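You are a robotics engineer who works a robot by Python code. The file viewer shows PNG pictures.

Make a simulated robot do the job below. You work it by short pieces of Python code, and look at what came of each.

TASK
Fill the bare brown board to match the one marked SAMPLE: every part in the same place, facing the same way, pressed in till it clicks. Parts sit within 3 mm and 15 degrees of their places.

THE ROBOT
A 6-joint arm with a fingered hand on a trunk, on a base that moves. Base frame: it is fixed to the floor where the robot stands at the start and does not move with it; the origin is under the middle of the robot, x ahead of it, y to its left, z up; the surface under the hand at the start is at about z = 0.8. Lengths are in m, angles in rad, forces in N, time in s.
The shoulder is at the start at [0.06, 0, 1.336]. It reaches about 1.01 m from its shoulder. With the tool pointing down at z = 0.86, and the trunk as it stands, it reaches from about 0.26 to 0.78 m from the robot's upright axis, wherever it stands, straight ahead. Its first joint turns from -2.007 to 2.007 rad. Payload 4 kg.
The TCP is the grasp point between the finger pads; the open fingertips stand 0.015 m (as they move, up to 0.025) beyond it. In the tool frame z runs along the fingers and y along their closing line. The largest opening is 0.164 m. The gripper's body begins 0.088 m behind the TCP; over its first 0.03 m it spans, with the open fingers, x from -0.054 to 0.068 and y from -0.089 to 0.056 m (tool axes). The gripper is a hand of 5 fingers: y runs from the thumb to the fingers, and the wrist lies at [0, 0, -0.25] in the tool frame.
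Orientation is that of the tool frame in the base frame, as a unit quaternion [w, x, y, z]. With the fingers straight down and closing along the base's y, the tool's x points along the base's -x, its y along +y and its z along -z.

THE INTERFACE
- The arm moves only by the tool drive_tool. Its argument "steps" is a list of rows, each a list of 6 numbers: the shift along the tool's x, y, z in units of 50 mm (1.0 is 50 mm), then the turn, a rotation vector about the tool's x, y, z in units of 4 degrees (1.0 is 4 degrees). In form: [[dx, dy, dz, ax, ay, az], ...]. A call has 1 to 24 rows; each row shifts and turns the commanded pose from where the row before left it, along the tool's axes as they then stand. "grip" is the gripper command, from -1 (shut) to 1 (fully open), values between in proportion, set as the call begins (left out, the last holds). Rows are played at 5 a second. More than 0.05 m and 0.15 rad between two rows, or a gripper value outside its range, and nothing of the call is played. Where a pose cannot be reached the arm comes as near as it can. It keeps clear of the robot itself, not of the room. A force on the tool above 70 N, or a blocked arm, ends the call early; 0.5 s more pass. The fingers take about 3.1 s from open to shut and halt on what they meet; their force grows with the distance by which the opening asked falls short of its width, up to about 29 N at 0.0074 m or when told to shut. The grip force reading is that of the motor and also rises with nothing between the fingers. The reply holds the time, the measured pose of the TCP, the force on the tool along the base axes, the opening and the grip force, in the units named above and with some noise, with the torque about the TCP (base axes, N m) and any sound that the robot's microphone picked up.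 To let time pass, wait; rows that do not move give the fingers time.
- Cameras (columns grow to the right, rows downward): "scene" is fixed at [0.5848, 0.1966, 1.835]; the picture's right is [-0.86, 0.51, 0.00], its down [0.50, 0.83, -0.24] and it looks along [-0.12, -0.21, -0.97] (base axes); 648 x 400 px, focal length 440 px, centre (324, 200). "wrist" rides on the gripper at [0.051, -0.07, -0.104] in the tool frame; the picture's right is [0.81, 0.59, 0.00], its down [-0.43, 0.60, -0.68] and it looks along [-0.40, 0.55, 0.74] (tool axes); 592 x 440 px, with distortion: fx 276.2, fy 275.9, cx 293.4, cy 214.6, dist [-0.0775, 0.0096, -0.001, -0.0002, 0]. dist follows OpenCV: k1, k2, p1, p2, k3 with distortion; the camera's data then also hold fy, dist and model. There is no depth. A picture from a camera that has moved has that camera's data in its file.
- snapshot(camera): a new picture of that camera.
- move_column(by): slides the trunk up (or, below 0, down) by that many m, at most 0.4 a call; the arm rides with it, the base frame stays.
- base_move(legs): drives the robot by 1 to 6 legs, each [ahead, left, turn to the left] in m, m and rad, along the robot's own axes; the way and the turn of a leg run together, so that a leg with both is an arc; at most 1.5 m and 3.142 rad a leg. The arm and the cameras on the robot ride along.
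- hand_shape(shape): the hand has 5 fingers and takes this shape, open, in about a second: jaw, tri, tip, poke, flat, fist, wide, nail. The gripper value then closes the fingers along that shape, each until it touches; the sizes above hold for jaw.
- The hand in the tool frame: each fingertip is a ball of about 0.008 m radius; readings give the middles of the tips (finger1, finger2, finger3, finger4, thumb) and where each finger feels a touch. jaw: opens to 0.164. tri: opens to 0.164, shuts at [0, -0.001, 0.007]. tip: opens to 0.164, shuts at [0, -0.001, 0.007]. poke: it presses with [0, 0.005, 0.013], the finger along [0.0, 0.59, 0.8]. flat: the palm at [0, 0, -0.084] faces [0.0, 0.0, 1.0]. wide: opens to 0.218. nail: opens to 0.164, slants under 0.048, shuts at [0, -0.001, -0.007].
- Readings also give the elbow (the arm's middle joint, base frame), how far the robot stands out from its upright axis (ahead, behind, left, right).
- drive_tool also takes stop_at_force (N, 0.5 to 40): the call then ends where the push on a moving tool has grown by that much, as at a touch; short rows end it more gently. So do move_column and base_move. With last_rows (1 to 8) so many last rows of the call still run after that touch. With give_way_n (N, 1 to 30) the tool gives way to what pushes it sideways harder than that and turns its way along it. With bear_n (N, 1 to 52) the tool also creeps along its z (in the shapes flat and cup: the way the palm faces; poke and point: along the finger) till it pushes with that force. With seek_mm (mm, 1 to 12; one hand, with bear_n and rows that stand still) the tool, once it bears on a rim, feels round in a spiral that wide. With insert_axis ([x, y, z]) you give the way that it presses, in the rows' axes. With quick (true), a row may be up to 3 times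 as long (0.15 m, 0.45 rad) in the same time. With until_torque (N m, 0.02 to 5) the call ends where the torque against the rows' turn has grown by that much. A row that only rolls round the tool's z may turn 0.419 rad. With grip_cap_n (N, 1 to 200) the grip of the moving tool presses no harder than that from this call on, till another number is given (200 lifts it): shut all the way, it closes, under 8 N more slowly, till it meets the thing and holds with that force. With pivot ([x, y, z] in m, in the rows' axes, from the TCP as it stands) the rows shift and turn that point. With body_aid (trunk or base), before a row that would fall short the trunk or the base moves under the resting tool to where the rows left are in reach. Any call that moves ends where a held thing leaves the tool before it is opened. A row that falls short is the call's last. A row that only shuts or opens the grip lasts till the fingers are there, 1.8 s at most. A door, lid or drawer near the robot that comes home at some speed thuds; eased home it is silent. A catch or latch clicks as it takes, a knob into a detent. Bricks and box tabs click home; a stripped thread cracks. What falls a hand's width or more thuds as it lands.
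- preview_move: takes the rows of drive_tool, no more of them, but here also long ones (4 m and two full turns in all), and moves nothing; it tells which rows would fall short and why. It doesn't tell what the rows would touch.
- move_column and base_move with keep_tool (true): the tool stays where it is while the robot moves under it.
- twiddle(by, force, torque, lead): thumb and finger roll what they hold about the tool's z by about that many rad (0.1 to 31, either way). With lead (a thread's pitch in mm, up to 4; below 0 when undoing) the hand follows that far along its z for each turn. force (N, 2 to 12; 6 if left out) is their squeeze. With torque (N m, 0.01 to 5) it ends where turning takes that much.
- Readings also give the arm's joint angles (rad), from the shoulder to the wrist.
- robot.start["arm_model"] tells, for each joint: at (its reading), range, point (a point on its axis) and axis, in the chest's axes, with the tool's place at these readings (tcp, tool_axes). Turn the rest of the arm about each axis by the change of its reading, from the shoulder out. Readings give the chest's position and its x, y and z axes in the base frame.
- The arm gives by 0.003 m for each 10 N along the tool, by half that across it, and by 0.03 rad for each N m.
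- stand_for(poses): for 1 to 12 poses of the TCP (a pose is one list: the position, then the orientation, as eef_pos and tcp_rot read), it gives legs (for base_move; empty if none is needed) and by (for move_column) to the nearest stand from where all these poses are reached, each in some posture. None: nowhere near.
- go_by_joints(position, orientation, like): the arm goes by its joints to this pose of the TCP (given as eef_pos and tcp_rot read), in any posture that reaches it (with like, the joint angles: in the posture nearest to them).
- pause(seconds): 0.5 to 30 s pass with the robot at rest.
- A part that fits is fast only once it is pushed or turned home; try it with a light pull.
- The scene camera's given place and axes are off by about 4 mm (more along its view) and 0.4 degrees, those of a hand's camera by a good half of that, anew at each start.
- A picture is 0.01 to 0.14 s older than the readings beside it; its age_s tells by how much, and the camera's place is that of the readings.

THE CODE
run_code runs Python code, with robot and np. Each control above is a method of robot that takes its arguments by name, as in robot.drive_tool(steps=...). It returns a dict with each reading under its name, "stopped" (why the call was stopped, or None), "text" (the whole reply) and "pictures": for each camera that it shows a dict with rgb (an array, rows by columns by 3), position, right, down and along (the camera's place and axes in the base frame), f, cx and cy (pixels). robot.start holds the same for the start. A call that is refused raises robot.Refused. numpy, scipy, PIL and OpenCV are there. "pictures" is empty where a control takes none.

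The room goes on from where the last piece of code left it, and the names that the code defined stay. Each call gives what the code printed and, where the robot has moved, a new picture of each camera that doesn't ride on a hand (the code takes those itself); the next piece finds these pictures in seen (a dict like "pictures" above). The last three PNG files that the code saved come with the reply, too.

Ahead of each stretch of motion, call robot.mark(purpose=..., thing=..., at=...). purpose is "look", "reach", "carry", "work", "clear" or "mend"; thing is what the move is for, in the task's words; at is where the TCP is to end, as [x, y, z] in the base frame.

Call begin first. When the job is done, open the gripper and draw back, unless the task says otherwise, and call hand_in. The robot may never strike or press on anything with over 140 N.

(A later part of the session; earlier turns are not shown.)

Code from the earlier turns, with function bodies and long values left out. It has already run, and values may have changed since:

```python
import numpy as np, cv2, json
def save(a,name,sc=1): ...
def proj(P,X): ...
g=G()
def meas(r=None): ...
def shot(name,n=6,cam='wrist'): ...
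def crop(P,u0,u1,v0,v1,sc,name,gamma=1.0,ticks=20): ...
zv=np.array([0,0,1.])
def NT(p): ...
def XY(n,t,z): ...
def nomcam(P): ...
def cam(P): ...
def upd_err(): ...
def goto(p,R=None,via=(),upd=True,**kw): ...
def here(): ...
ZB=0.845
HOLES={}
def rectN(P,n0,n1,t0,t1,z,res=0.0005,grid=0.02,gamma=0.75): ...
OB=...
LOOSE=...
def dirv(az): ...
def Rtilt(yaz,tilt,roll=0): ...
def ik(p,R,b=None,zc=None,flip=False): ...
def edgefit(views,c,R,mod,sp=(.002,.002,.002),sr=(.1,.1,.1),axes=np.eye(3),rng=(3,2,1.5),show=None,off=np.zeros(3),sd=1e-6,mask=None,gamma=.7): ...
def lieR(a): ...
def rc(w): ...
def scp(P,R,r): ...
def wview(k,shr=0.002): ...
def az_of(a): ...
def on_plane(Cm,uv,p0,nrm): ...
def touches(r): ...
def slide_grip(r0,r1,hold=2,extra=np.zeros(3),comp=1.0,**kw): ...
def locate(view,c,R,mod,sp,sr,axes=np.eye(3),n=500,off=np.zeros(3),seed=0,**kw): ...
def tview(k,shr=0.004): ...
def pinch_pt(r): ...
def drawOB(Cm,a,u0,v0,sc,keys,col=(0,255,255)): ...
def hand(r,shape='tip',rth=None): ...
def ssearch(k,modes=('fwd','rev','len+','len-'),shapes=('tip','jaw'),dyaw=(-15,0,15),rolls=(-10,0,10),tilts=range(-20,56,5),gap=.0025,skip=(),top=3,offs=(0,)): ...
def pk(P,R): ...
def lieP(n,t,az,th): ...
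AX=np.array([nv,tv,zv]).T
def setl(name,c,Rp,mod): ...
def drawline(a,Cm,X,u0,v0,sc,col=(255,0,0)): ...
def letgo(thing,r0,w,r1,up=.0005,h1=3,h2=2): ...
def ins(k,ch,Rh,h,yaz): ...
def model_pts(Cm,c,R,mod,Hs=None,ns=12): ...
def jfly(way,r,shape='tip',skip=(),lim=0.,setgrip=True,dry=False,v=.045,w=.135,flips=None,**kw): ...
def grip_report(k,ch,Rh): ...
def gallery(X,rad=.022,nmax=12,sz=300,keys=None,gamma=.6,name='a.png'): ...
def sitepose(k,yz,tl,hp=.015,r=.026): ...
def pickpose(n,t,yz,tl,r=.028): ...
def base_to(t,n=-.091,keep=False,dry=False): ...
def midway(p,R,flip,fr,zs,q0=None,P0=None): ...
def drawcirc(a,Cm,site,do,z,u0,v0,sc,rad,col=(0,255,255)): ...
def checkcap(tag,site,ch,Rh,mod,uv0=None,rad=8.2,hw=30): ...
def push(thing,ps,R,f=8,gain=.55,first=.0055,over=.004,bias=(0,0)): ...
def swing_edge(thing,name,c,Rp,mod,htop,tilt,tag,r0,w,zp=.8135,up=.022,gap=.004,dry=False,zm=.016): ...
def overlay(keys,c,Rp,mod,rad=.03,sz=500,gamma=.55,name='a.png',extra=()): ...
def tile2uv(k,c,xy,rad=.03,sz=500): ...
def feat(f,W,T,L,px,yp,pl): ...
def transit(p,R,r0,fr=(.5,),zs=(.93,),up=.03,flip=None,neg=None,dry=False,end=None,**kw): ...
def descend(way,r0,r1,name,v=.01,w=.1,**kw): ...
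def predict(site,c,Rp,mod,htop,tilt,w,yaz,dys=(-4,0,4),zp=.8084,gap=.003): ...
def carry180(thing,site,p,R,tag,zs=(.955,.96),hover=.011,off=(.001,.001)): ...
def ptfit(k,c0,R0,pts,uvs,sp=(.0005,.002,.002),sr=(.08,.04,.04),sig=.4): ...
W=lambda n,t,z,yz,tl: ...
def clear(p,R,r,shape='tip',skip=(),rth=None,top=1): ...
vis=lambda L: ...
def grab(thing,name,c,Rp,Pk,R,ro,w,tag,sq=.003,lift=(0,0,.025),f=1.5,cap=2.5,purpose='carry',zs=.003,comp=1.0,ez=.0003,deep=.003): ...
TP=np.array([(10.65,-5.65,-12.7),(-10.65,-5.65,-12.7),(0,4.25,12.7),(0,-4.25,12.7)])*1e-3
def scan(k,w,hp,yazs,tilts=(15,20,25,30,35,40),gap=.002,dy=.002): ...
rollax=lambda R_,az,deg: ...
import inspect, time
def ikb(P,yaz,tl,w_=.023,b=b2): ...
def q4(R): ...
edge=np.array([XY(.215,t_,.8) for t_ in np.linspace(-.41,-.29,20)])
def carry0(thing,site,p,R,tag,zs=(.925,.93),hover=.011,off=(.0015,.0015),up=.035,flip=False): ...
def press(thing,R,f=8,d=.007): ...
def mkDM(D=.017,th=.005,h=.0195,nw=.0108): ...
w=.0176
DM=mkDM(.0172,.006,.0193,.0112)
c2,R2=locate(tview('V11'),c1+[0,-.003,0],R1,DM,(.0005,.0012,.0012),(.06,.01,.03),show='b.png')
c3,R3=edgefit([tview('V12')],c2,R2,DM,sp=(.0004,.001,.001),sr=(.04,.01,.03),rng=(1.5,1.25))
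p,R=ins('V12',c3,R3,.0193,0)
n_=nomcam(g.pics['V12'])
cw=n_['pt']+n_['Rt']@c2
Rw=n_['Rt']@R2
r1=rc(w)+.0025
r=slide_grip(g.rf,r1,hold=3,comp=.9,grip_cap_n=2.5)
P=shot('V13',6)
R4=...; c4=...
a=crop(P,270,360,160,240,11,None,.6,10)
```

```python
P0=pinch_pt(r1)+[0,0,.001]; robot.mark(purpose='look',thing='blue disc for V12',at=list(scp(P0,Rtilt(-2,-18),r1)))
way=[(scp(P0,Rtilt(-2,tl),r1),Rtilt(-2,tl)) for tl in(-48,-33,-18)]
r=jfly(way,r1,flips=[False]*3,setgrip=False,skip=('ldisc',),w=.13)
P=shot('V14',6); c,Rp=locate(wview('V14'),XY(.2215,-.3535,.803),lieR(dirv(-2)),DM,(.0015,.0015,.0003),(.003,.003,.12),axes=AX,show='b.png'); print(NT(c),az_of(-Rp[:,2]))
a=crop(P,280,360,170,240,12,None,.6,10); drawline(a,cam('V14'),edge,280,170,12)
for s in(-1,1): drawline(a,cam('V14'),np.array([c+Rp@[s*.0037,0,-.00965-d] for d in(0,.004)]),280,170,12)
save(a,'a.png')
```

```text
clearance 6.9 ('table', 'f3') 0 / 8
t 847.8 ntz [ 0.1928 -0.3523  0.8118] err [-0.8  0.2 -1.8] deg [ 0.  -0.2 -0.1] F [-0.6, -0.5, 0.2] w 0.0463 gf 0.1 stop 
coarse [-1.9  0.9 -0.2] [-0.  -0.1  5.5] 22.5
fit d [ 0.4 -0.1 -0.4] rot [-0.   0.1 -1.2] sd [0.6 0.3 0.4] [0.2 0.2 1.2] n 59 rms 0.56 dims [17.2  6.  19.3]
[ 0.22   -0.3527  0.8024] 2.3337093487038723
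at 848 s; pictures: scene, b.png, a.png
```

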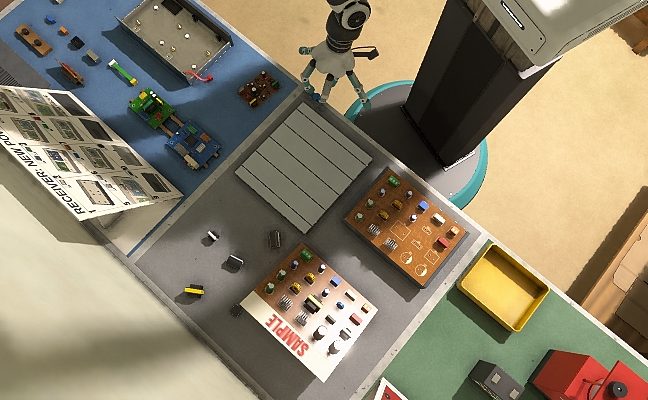

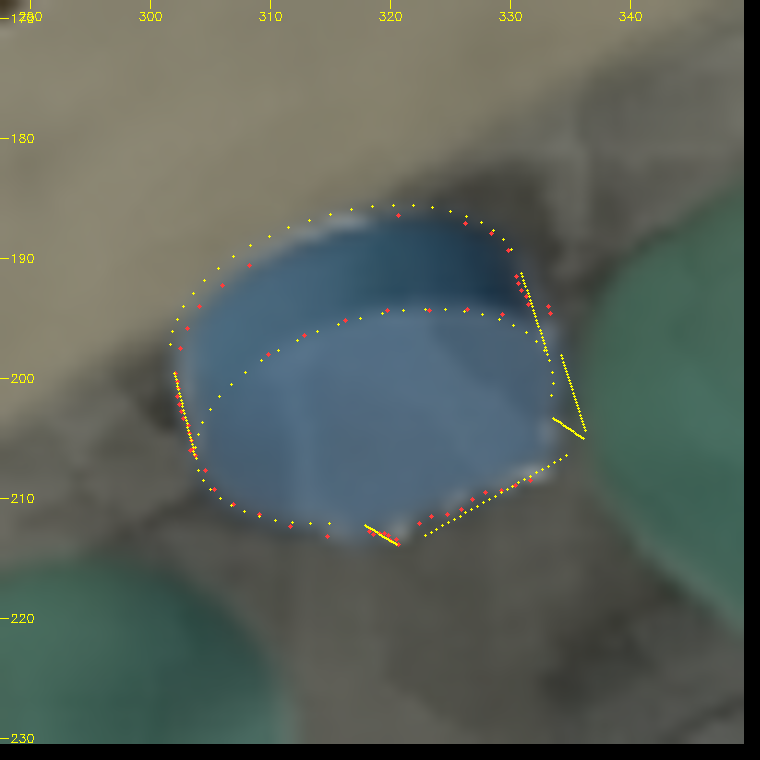

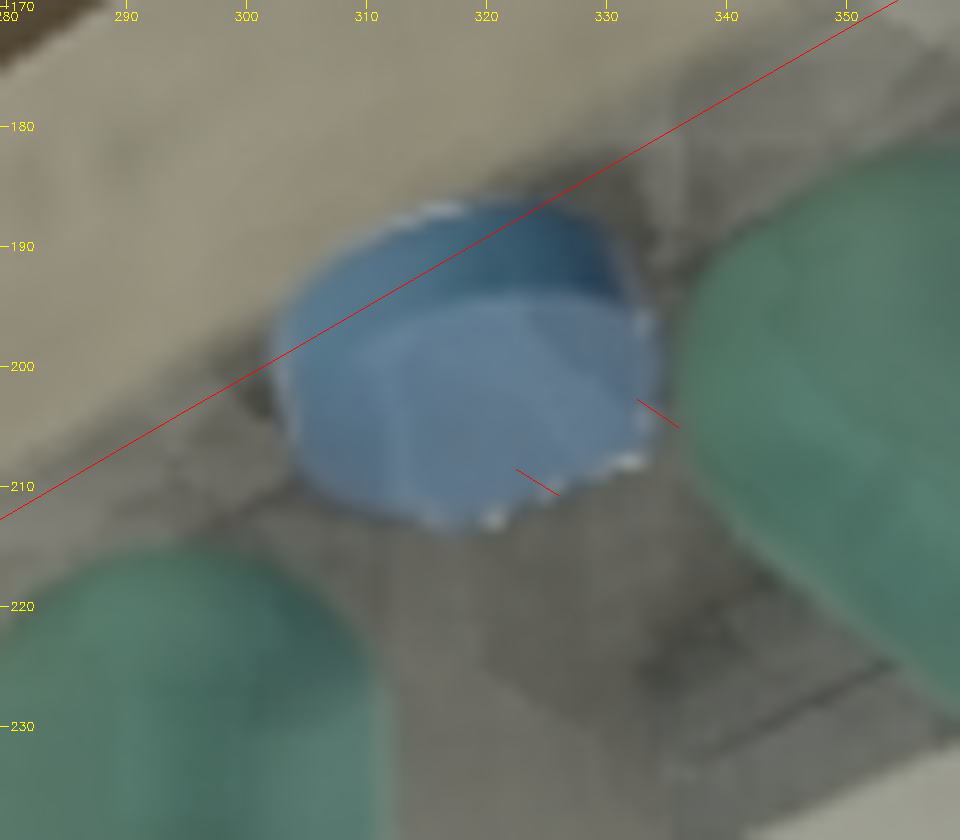

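```python
Cm=cam('V14'); cd=c+Rp[:,2]*.00105
pp=[on_plane(Cm,np.array(u),XY(0,0,c[2]),zv) for u in((320.6,212.8),(332,207.9))]; print([NT(x) for x in pp],NT(cd),np.linalg.norm(pp[0]-pp[1]),az_of((pp[0]+pp[1])/2-cd),np.linalg.norm((pp[0]+pp[1])/2-cd),az_of(pp[1]-pp[0])-90)
ims=[]
for az in(-8,-13,-18):
    R_=lieR(dirv(az)); c_=cd-R_[:,2]*.00105; a=crop(g.pics['V14'],296,342,180,222,10,None,.8,10)
    for pt in proj(Cm,c_+model_pts(Cm,c_,R_,DM,None,25)[0]@R_.T): cv2.circle(a,tuple(((pt-[296,180]+.5)*10).astype(int).tolist()),1,(255,255,0),-1)
    for s in(-1,1): drawline(a,Cm,np.array([c_+R_@[s*.0037,0,-.00965-d] for d in(0,.004)]),296,180,10)
    ims.append(a)
save(np.hstack(ims),'a.png')
```

```text
[array([ 0.2329, -0.3593,  0.8024]), array([ 0.2341, -0.3517,  0.8024])] [ 0.2189 -0.3527  0.8024] 0.007722063610372369 -10.805143840017005 0.014808136297238664 -8.896979369594177
at 848 s; pictures: a.png
```

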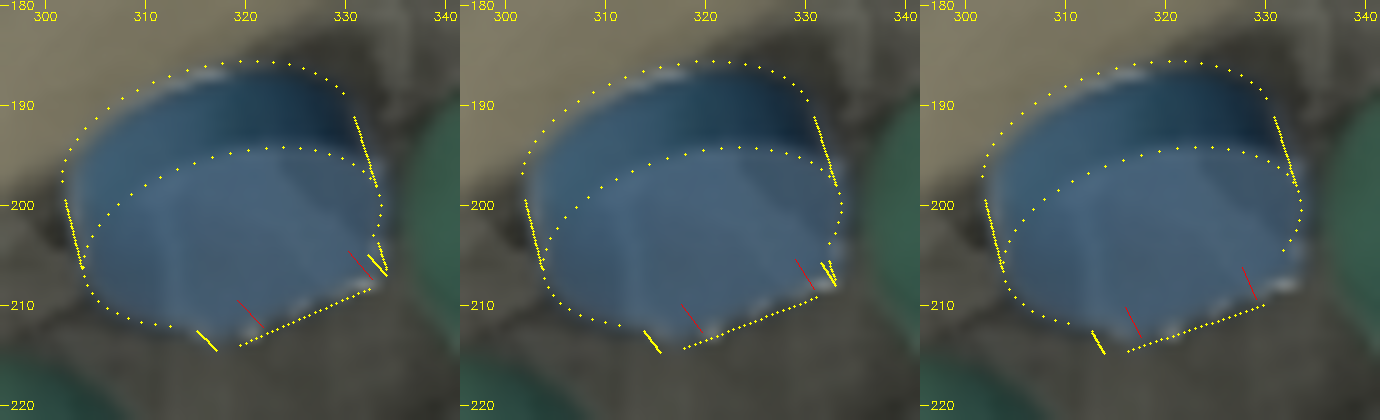

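```python
Rp=lieR(dirv(-10.5)); cd=XY(.2194,-.3528,.803); c=cd-Rp[:,2]*.00105; setl('disc',c,Rp,DM)
Pk=np.r_[(cd+Rp[:,2]*.001)[:2],.8075]; R=Rtilt(-7,-63); print(clear(scp(Pk,R,r1),R,r1,skip=('ldisc',),top=3))
Hs,nm=hand(r1); W=scp(Pk,R,r1)+Hs[:,:3]@R.T
for f in('f1','f4','th'):
    I=[i for i,x in enumerate(nm) if x==f and W[i,2]-Hs[i,3]<.8]; print(f,max(NT(W[i])[0]+Hs[i,3] for i in I))
robot.mark(purpose='mend',thing='blue disc for V12',at=list(scp(Pk,R,rc(w))))
way=[(scp(Pk+[0,0,dz],Rtilt(yz,tl),r1),Rtilt(yz,tl)) for yz,tl,dz in((-4,-33,.007),(-6,-48,.007),(-7,-63,.005))]
r=jfly(way,r1,flips=[False]*3,setgrip=False,skip=('ldisc',),w=.13)
P=shot('V15',6); c4,R4=locate(wview('V15'),c,Rp,DM,(.0005,.0015,.0007),(.003,.003,.003),axes=AX,show='b.png'); print(NT(c4),NT(c),NT(pinch_pt(r1)))
```

```text
[(0.5, 'table', 'f2'), (29.3, 'plate', 'f2'), (72.6, 'pcb1', 'f3')]
f1 0.198570734353004
f4 0.1709854316556696
th 0.20307608259463175
clearance 5.5 ('table', 'f2') 7 / 8
t 850.5 ntz [ 0.2014 -0.35    0.7939] err [0.4 0.6 0.6] deg [0.  0.1 0.2] F [0.6, 0.2, -0.4] w 0.0463 gf 0.0 stop 
coarse [ 0.1 -0.2 -0.5] [ 0. -0. -0.] 26.5
fit d [ 1.1  0.  -0.1] rot [ 0.1 -0.  -0. ] sd [0.9 0.5 0.2] [0.2 0.2 0.2] n 51 rms 0.54 dims [17.2  6.  19.3]
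[ 0.2216 -0.3532  0.8025] [ 0.2204 -0.353   0.803 ] [ 0.219  -0.3522  0.8131]
at 851 s; pictures: scene, b.png
```

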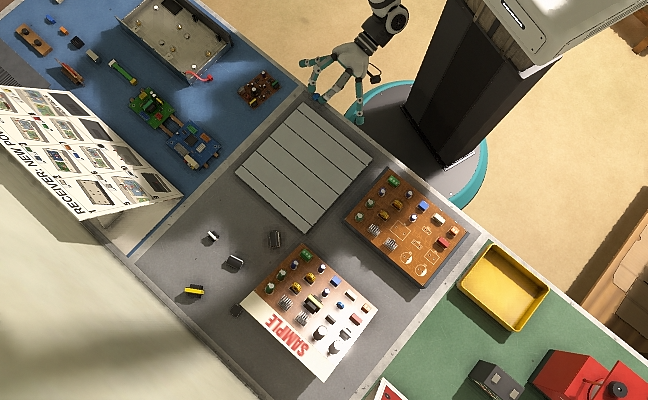

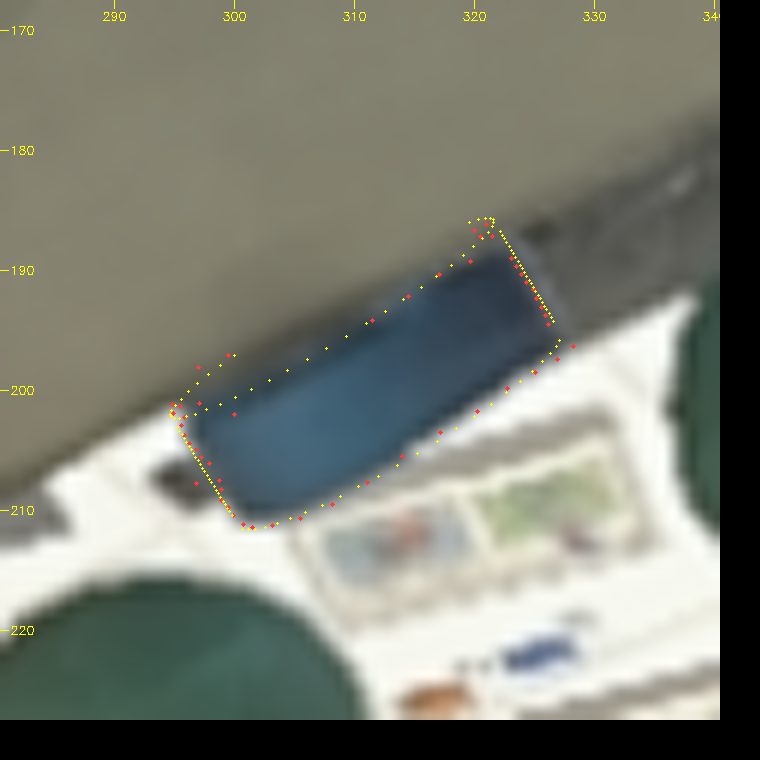

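```python
r=goto(scp(Pk-[0,0,.003],R,r1),R,v=.0015,stop_at_force=2,upd=False); g.R=R; print(NT(pinch_pt(r1)),NT(Pk))
g.rl=.0249
r=slide_grip(r1,g.rl,hold=3,comp=.7,grip_cap_n=2.5); print(r['fingertips'][1:3],r['fingertips'][4])
P=shot('V16',4); ims=[crop(P,285,340,175,225,9,None,.6,10)]
if touches(r):
    robot.mark(purpose='carry',thing='blue disc for V12',at=list(here()+XY(0,0,.005)))
    r=goto(here()+XY(0,0,.005),v=.002); print(r['fingertips'][1:3],r['fingertips'][4])
    P=shot('V17',6); ims.append(crop(P,285,340,175,225,9,None,.6,10))
    r=robot.pause(seconds=5); g.last=r; print(r['fingertips'][1:3],touches(r))
    P=shot('V18',6); ims.append(crop(P,285,340,175,225,9,None,.6,10))
save(np.hstack(ims),'a.png')
```

```text
t 852.6 ntz [ 0.2018 -0.3503  0.7888] err [ 0.4 -0.1 -5.1] deg [ 0.  -0.   0.1] F [0.0, 0.1, 1.8] w 0.0462 gf 0.0 stop stopped in row 8: the force on the tool changed by as much a
    touch: [-, [0.0202, 0.0213, 0.014], [-0.0216, 0.0215, 0.0139], -, -]
[ 0.2193 -0.3524  0.808 ] [ 0.2184 -0.3526  0.8075]
t 853.9 ntz [ 0.2031 -0.3513  0.7918] err [ 0.  -0.9 -0.1] deg [-0.   0.2  0.1] F [-0.6, 0.3, -0.1] w 0.037 gf 2.5 stop 
    mean force: [0.01, -0.04, 0.44]
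    touch: [-, [0.0092, 0.0213, 0.0082], [-0.0111, 0.019, 0.009], -, -]
[[0.0157, 0.0221, 0.0054], [-0.0159, 0.0227, 0.0063]] [0.001, -0.0226, 0.0065]
t 855.4 ntz [ 0.2029 -0.3503  0.7958] err [-0.5  0.  -1.1] deg [-0.1  0.1  0.1] F [-0.1, -0.3, 0.8] w 0.0322 gf 0.1 stop 
    touch: [-, [0.0086, 0.019, 0.0103], [-0.0094, 0.0178, 0.0084], -, -]
[[0.015, 0.0197, 0.0074], [-0.0146, 0.0198, 0.0068]] [0.0, -0.0244, 0.0059]
[[0.015, 0.0197, 0.0074], [-0.0138, 0.0189, 0.006]] touch: [-, [0.0094, 0.0158, 0.0094], [-0.0081, 0.0167, 0.0088], -, -]
at 861 s; pictures: scene, a.png
```

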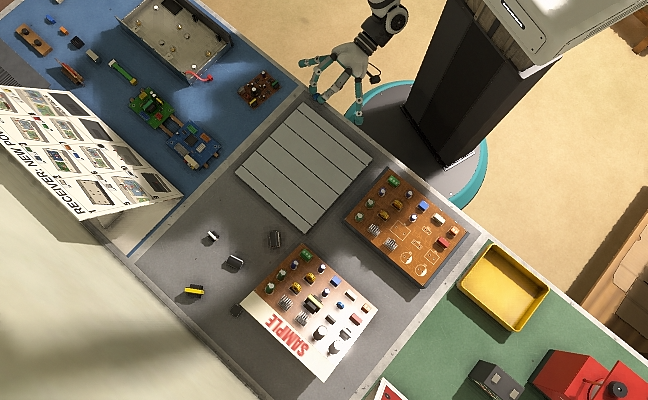

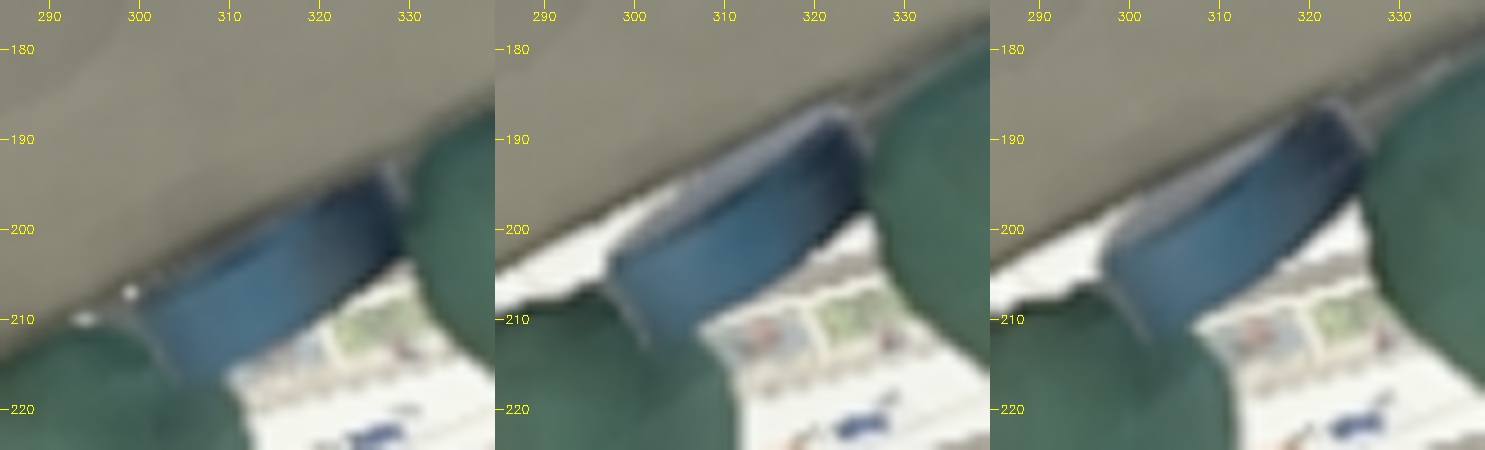

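```python
for hp in(.0115,.0135):
  for yz in(0,180):
    for tl in(35,40,45,50):
        R_=Rtilt(yz,tl); P_=XY(*HOLES['V12'][:2],ZB+hp); r_=rc(.0172)-.004; r2_=rc(.0212)
        print(hp,yz,tl,clear(scp(P_,R_,r_),R_,r_,top=3),clear(scp(P_,R_,r2_),R_,r2_,top=2))
for k,zt in(('C19',.865),):
  for yz in(-20,0,20):
    for tl in(-40,-45,-50,-55):
        R_=Rtilt(yz,tl); P_=XY(*HOLES[k][:2],zt+.003)-dirv(yz)*.004; r_=rc(.0172)-.004; r2_=rc(.0232)
        print(k,yz,tl,clear(scp(P_,R_,r_),R_,r_,top=2),clear(scp(P_,R_,r2_),R_,r2_,top=2),ikb(P_,yz,tl,.0172,b=None)[0])
gallery(XY(.653,-.292,.812),rad=.03,nmax=8)
```

```text
0.0115 0 35 [(3.4, 'bC11', 'f2'), (4.5, 'holder', 'f2'), (8.4, 'bC13', 'f3')] [(0.6, 'bC11', 'f2'), (4.5, 'holder', 'f2')]
0.0115 0 40 [(3.5, 'bC11', 'f2'), (4.5, 'holder', 'f2'), (8.6, 'bC13', 'f3')] [(0.9, 'bC11', 'f2'), (4.5, 'holder', 'f2')]
0.0115 0 45 [(3.6, 'bC11', 'f2'), (4.2, 'holder', 'f2'), (7.5, 'bQ3', 'f3')] [(1.1, 'bC11', 'f2'), (4.5, 'holder', 'f2')]
0.0115 0 50 [(2.0, 'bQ3', 'f3'), (2.8, 'holder', 'f2'), (3.7, 'bC11', 'f2')] [(1.2, 'bC11', 'f2'), (3.6, 'holder', 'f2')]
0.0115 180 35 [(2.0, 'bF17', 'f3'), (3.6, 'bC11', 'f3'), (3.6, 'bK18', 'f2')] [(1.0, 'bC11', 'f3'), (1.9, 'bK18', 'f2')]
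0.0115 180 40 [(1.0, 'bF17', 'f3'), (1.3, 'bK18', 'f2'), (2.3, 'bJ16', 'f3')] [(0.0, 'bK18', 'f2'), (1.3, 'bC11', 'f3')]
0.0115 180 45 [(-1.5, 'bK18', 'f2'), (0.3, 'bJ16', 'f3'), (0.9, 'bF17', 'f3')] [(-2.0, 'bK18', 'f2'), (-0.1, 'bJ16', 'f3')]
0.0115 180 50 [(-4.4, 'bK18', 'f2'), (-2.6, 'bJ16', 'f3'), (1.0, 'bF17', 'f3')] [(-4.1, 'bK18', 'f2'), (-2.8, 'bJ16', 'f3')]
0.0135 0 35 [(3.4, 'bC11', 'f2'), (6.5, 'holder', 'f2'), (8.4, 'bC13', 'f3')] [(0.6, 'bC11', 'f2'), (5.1, 'bC13', 'f3')]
0.0135 0 40 [(3.5, 'bC11', 'f2'), (6.5, 'holder', 'f2'), (8.6, 'bC13', 'f3')] [(0.9, 'bC11', 'f2'), (5.3, 'bC13', 'f3')]
0.0135 0 45 [(3.6, 'bC11', 'f2'), (6.2, 'holder', 'f2'), (8.7, 'bC13', 'f3')] [(1.1, 'bC11', 'f2'), (5.4, 'bC13', 'f3')]
0.0135 0 50 [(3.2, 'bQ3', 'f3'), (3.7, 'bC11', 'f2'), (4.8, 'holder', 'f2')] [(1.2, 'bC11', 'f2'), (5.5, 'bC13', 'f3')]
0.0135 180 35 [(3.1, 'bF17', 'f3'), (3.6, 'bC11', 'f3'), (4.9, 'bK18', 'f2')] [(1.0, 'bC11', 'f3'), (3.0, 'bK18', 'f2')]
0.0135 180 40 [(1.6, 'bF17', 'f3'), (2.9, 'bK18', 'f2'), (3.8, 'bC11', 'f3')] [(1.3, 'bC11', 'f3'), (1.5, 'bK18', 'f2')]
0.0135 180 45 [(0.1, 'bK18', 'f2'), (0.9, 'bF17', 'f3'), (1.7, 'bJ16', 'f3')] [(-0.8, 'bK18', 'f2'), (1.5, 'bC11', 'f3')]
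0.0135 180 50 [(-2.4, 'bK18', 'f2'), (-0.9, 'bJ16', 'f3'), (1.0, 'bF17', 'f3')] [(-3.6, 'bK18', 'f2'), (-0.9, 'bJ16', 'f3')]
C19 -20 -40 [(-6.6, 'holder', 'f1'), (-1.0, 'bC19', 'f3')] [(-7.8, 'holder', 'f1'), (4.1, 'bC19', 'f3')] ([-1.24, 1.39, 2.1, 0.95, -0.86, 0.46], 0.46)
C19 -20 -45 [(-11.3, 'holder', 'f1'), (-1.0, 'bC19', 'f2')] [(-10.2, 'holder', 'f1'), (4.1, 'bC19', 'f3')] ([-1.3, 1.44, 2.07, 1.04, -0.93, 0.45], 0.49)
C19 -20 -50 [(-15.7, 'holder', 'f1'), (-1.0, 'bC19', 'f3')] [(-13.1, 'holder', 'f1'), (4.1, 'bC19', 'f3')] ([-1.35, 1.5, 2.02, 1.12, -0.99, 0.45], 0.42)
C19 -20 -55 [(-20.0, 'holder', 'f1'), (-1.0, 'bC19', 'f3')] [(-16.3, 'holder', 'f1'), (4.1, 'bC19', 'f2')] ([-1.4, 1.55, 1.97, 1.21, -1.05, 0.43], 0.36)
C19 0 -40 [(-1.0, 'bC19', 'f2'), (5.1, 'holder', 'th')] [(4.1, 'bC19', 'f2'), (4.9, 'bK18', 'f2')] ([-1.09, 1.45, 2.2, 0.53, -1.1, 0.39], 0.31)
C19 0 -45 [(-1.0, 'bC19', 'f3'), (2.5, 'holder', 'th')] [(4.1, 'bC19', 'f3'), (4.9, 'bK18', 'f2')] ([-1.14, 1.51, 2.16, 0.6, -1.19, 0.42], 0.22)
C19 0 -50 [(-1.0, 'bC19', 'f3'), (-0.3, 'holder', 'th')] [(4.1, 'bC19', 'f3'), (4.9, 'bK18', 'f2')] ([-1.2, 1.57, 2.12, 0.68, -1.27, 0.44], 0.14)
C19 0 -55 [(-3.3, 'holder', 'th'), (-1.0, 'bC19', 'f3')] [(4.1, 'bC19', 'f3'), (4.9, 'bK18', 'f2')] ([-1.26, 1.63, 2.08, 0.76, -1.34, 0.46], 0.08)
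C19 20 -40 [(-1.0, 'bC19', 'f2'), (2.8, 'holder', 'th')] [(4.1, 'bC19', 'f2'), (5.1, 'bJ20', 'f3')] ([-0.76, 1.49, 2.24, 0.07, -1.28, 0.06], 0.14)
C19 20 -45 [(-1.0, 'bC19', 'f2'), (0.4, 'holder', 'th')] [(4.1, 'bC19', 'f2'), (5.1, 'bJ20', 'f3')] ([-0.77, 1.55, 2.21, 0.08, -1.4, 0.07], 0.01)
C19 20 -50 [(-2.2, 'holder', 'th'), (-1.0, 'bC19', 'f2')] [(4.1, 'bC19', 'f2'), (5.1, 'bJ20', 'f3')] ([-0.78, 1.62, 2.17, 0.1, -1.52, 0.08], -0.1)
C19 20 -55 [(-5.1, 'holder', 'th'), (-1.0, 'bC19', 'f3')] [(3.8, 'holder', 'th'), (4.1, 'bC19', 'f2')] ([-0.79, 1.69, 2.12, 0.11, -1.63, 0.09], -0.21)
at 861 s; pictures: a.png
```

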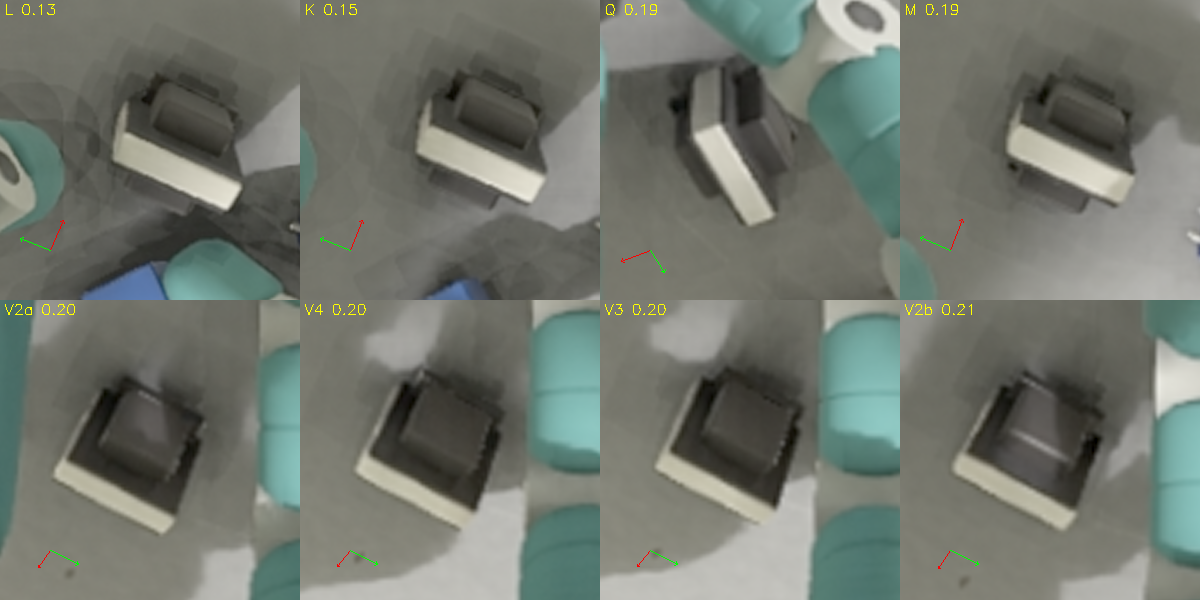

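```python
robot.mark(purpose='mend',thing='blue disc for V12',at=list(here()-[0,0,.002]))
r=goto(here()-[0,0,.003],v=.0015,stop_at_force=1.5,upd=False); g.R=R
r1=rc(w)+.003; r=letgo('blue disc for V12',g.rl,.0150,r1,up=.0005); upd_err()
P=shot('V19',6); c4,R4=locate(wview('V19'),c,Rp,DM,(.001,.0015,.0007),(.003,.003,.003),axes=AX,show='b.png'); print(NT(c4))
gallery(XY(.742,-.137,.803),rad=.04,nmax=12)
```

```text
t 862.0 ntz [ 0.2032 -0.3512  0.7944] err [ 0.5 -0.8 -1.4] deg [-0.   0.2  0.1] F [-0.3, -0.2, 1.1] w 0.0339 gf 0.2 stop stopped in row 4: the force on the tool changed by as much a
    touch: [-, [0.01, 0.0182, 0.0085], [-0.0082, 0.0184, 0.0092], -, -]
t 863.1 ntz [ 0.2023 -0.3505  0.7919] err [ 0.3  0.7 -0.3] deg [-0.   0.2  0.1] F [0.3, -1.0, 0.7] w 0.0399 gf 0.2 stop 
    mean force: [0.08, -0.16, 0.09]
t 863.8 ntz [ 0.1998 -0.351   0.7895] err [-0.9 -0.3 -0.6] deg [-0.1  0.1  0.1] F [0.9, 0.0, 0.3] w 0.0481 gf 0.0 stop 
    mean force: [0.27, -0.28, 0.24]
x of f2,f3 [ 18.7 -17.9] free
coarse [-0.2 -0.2  0.1] [ 0.1 -0.1 -0. ] 26.3
fit d [ 1.3 -0.3 -0.2] rot [0.  0.1 0. ] sd [0.9 0.4 0.2] [0.2 0.2 0.2] n 49 rms 0.59 dims [17.2  6.  19.3]
[ 0.2215 -0.3536  0.8029]
at 864 s; pictures: scene, b.png, a.png
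```

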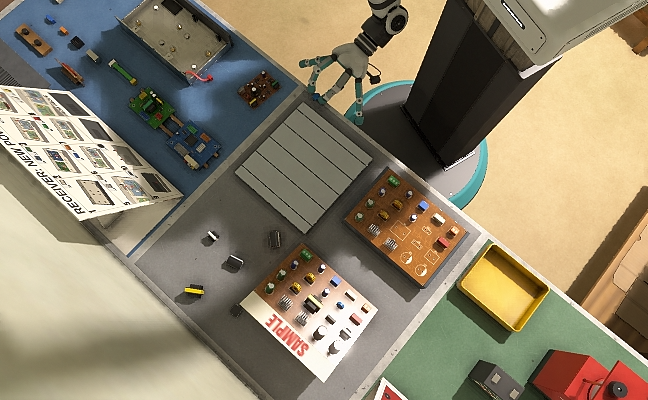

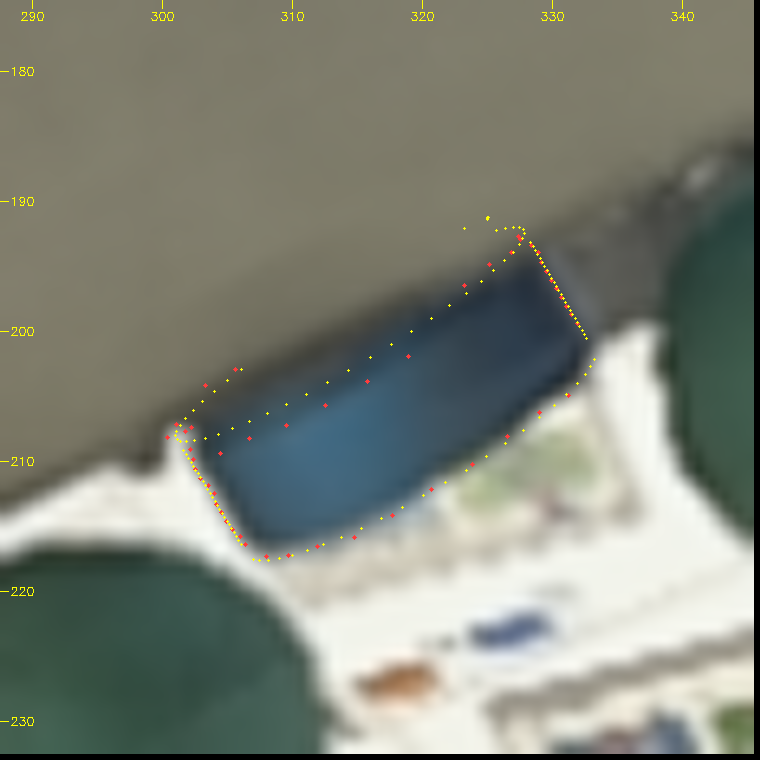

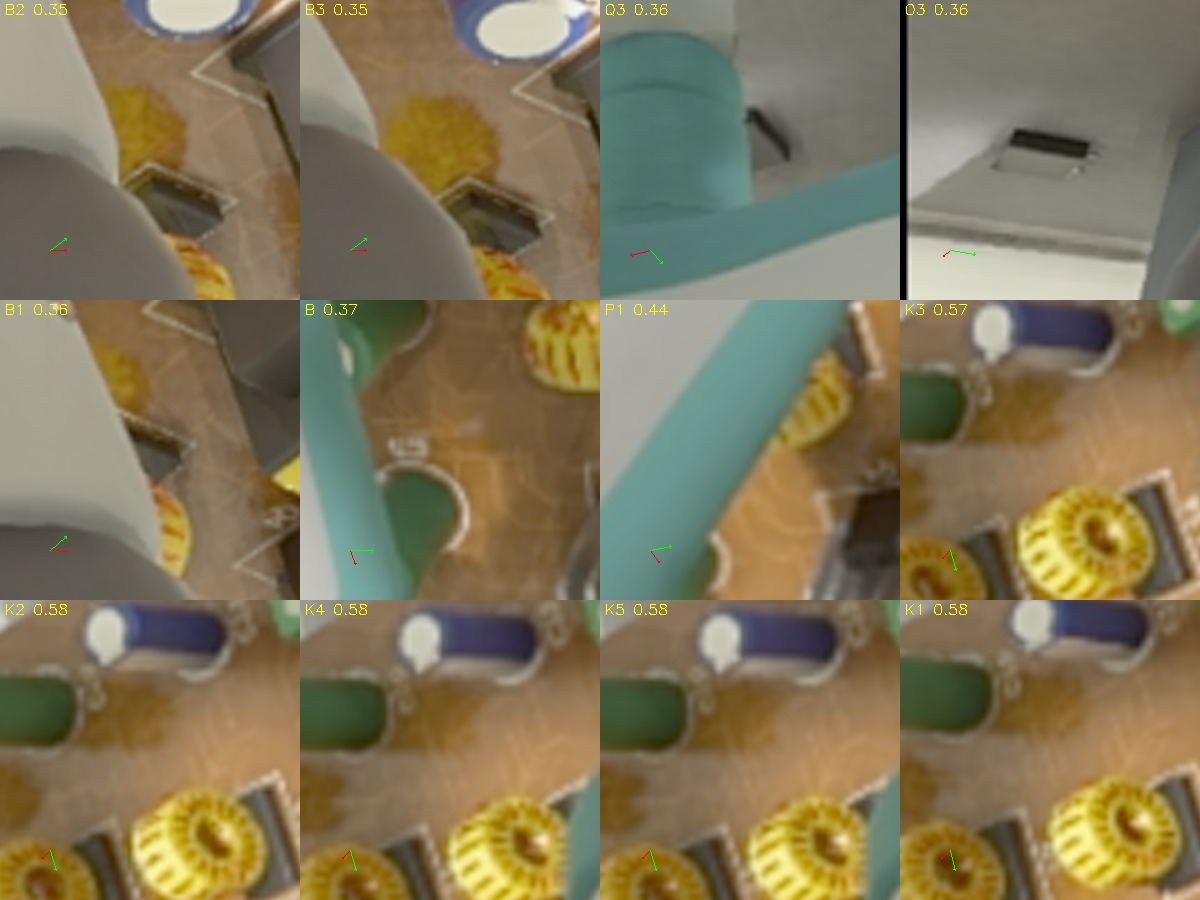

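```python
setl('disc',XY(.2206,-.353,.803),lieR(dirv(-10.5)),DM)
P=shot('S1',12,'scene'); Cs=cam('S1'); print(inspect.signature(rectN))
a=crop(P,160,300,200,340,7,None,.8,20); drawOB(Cs,a,160,200,7,['sample','stand','stand2','lrect','ltrB','ltrS','lbk1','lbk2']); save(a,'a.png')
save(crop(P,160,300,200,340,7,None,.8,20),'b.png')
for k in('sample','stand','stand2','wall','card','card2','card2b','bin','sC5','sC10','sQ4'):
    c_,Rb,h=OB[k]; S=np.array([[i,j,l] for i in(-1,1) for j in(-1,1) for l in(-1,1)]); W=np.array([NT(x) for x in c_+(S*h)@Rb.T]); print(k,W.min(0).round(3),W.max(0).round(3))
```

```text
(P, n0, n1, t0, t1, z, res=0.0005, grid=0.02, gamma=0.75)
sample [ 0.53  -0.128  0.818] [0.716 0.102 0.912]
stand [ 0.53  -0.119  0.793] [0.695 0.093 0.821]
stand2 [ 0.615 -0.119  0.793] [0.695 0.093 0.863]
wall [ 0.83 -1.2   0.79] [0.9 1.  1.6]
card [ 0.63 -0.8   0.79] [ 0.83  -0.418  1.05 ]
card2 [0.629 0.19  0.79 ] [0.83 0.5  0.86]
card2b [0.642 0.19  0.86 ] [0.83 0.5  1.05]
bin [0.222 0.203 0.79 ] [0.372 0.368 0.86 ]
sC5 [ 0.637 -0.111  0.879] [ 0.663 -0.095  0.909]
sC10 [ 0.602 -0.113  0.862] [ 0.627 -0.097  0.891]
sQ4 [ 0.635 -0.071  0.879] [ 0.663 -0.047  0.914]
at 864 s; pictures: a.png, b.png
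```

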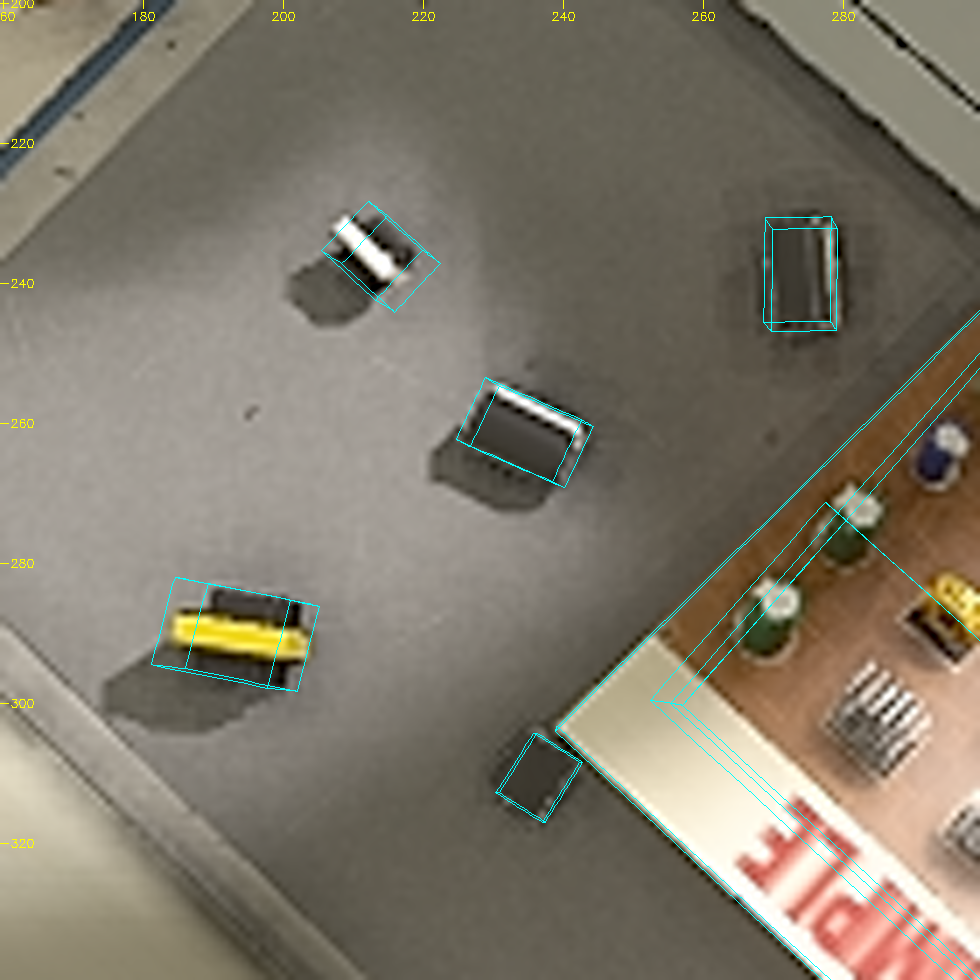

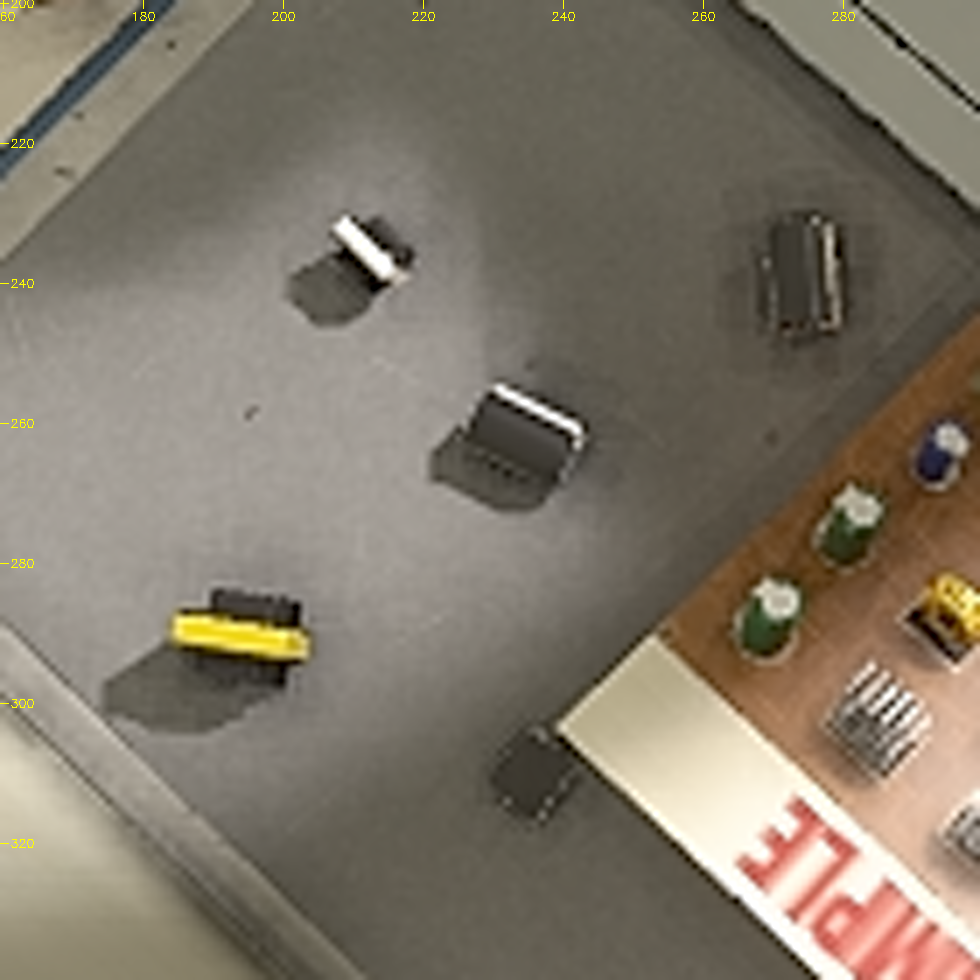

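```python
print(set(hand(.03)[1])); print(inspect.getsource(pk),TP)
EM=('box',[.022,.0055,.018]); c,Rp=lieP(.742,-.137,100,.0055)
c,Rp=edgefit([wview('O3'),(Cs,np.zeros((0,4)))],c,Rp,EM,sp=(.003,.003,.0003),sr=(.003,.003,.1),axes=AX,rng=(2,1.5,1.5)); print(NT(c),az_of(-Rp[:,2]))
overlay(['O3','S1'],c,Rp,EM,rad=.03,sz=600)
LOOSE['rect']=('D7',*NT(c)[:2],az_of(-Rp[:,2])); setl('rect',c,Rp,EM)
ssearch('rect',shapes=('tip',),dyaw=(-10,0,10),rolls=(-5,0,5),tilts=range(-10,56,5))
```

```text
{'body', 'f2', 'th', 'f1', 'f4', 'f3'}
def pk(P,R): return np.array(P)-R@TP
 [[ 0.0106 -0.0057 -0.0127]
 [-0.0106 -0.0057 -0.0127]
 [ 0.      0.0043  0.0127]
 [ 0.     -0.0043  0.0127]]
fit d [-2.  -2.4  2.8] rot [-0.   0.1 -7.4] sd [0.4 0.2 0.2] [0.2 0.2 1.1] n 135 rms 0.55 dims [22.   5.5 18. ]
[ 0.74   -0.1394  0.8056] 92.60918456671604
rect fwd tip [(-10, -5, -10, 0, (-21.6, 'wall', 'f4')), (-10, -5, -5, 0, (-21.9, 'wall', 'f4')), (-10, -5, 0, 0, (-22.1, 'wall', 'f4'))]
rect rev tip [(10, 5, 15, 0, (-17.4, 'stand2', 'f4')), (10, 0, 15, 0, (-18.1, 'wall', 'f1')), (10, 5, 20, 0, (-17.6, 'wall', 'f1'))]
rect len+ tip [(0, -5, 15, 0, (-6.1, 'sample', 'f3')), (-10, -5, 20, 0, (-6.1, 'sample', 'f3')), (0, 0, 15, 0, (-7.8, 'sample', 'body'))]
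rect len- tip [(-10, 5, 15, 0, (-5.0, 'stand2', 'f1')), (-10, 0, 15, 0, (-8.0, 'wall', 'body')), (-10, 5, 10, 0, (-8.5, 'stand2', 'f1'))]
at 864 s; pictures: a.png
```

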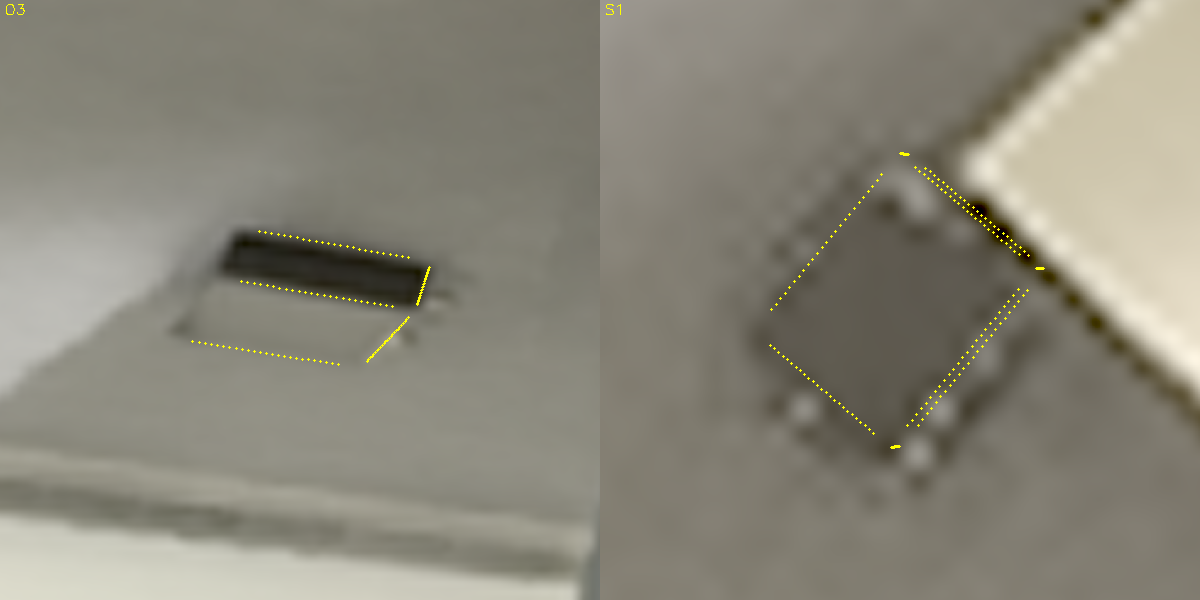

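```python
TPT=TP; TP=np.array([0,.005,.013])
for k,P in g.pics.items():
    r_=P.get('r',{})
    if 'fingertips' in r_ and 'dist' in P and k[-1]=='b' and touches(r_):
        p_,R_=meas(r_); f=np.array(r_['fingertips']); print(k,r_['t'],NT(p_).round(3),round(az_of(R_[:,1])),round(np.degrees(np.arcsin(-R_[2,1]))),'gap',round((f[1,0]-f[2,0])*1e3-16,1),touches(r_)[8:70])
```

```text
O12b 239.4 [ 0.204 -0.204  0.824] -2 -55 gap 12.6 -, [0.0096, 0.0209, 0.0073], [-0.0089, 0.0205, 0.007], -, -]
B7b 297.9 [ 0.203 -0.202  0.825] -4 -50 gap 9.8 -, [0.006, 0.017, 0.0093], [-0.0061, 0.017, 0.0087], -, -]
T6b 338.6 [0.502 0.173 0.846] -88 12 gap 17.3 -, [0.0117, 0.0207, 0.0062], [-0.0109, 0.0213, 0.0063], -, -]
T9b 355.7 [ 0.204 -0.204  0.821] -2 -55 gap 18.5 -, [0.0111, 0.0208, 0.0081], [-0.0118, 0.0241, 0.0079], -, -]
T31b 382.7 [ 0.209 -0.204  0.818] 1 -55 gap 20.2 -, [0.0107, 0.0233, 0.0068], [-0.0121, 0.0234, 0.0083], -, -]
G7b 511.6 [ 0.201 -0.241  0.818] 6 -58 gap 14.2 -, [0.0075, 0.0191, 0.0091], [-0.0079, 0.0191, 0.0089], -, -]
H16b 556.7 [ 0.196 -0.243  0.813] -3 -63 gap 20.1 -, [0.0129, 0.0233, 0.0063], [-0.0119, 0.023, 0.0066], -, -]
G1b 668.0 [ 0.345 -0.423  0.855] 94 34 gap 10.8 -, [0.0082, 0.0207, 0.0078], [-0.0077, 0.0196, 0.0092], -, -]
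G5b 684.3 [ 0.199 -0.205  0.816] 0 -68 gap 12.8 -, [0.0077, 0.012, 0.0035], [-0.0083, 0.0118, 0.0042], -, -]
Q3b 716.0 [ 0.262 -0.377  0.855] -148 20 gap 21.0 -, [0.0121, 0.0238, 0.0062], [-0.0122, 0.0236, 0.0059], -, -]
Q6b 735.3 [ 0.193 -0.352  0.816] 0 -62 gap 19.8 -, [0.0121, 0.0245, 0.0075], [-0.012, 0.0233, 0.0074], -, -]
R2b 768.6 [ 0.457 -0.377  0.854] -59 22 gap 15.7 -, [0.0102, 0.0208, 0.006], [-0.0089, 0.0211, 0.0072], -, -]
R5b 789.1 [ 0.2   -0.351  0.795] -3 -63 gap 23.9 -, [0.0125, 0.0265, 0.0067], [-0.0125, 0.0268, 0.0072], -, -]
at 864 s; pictures: none, as the robot has not moved
```

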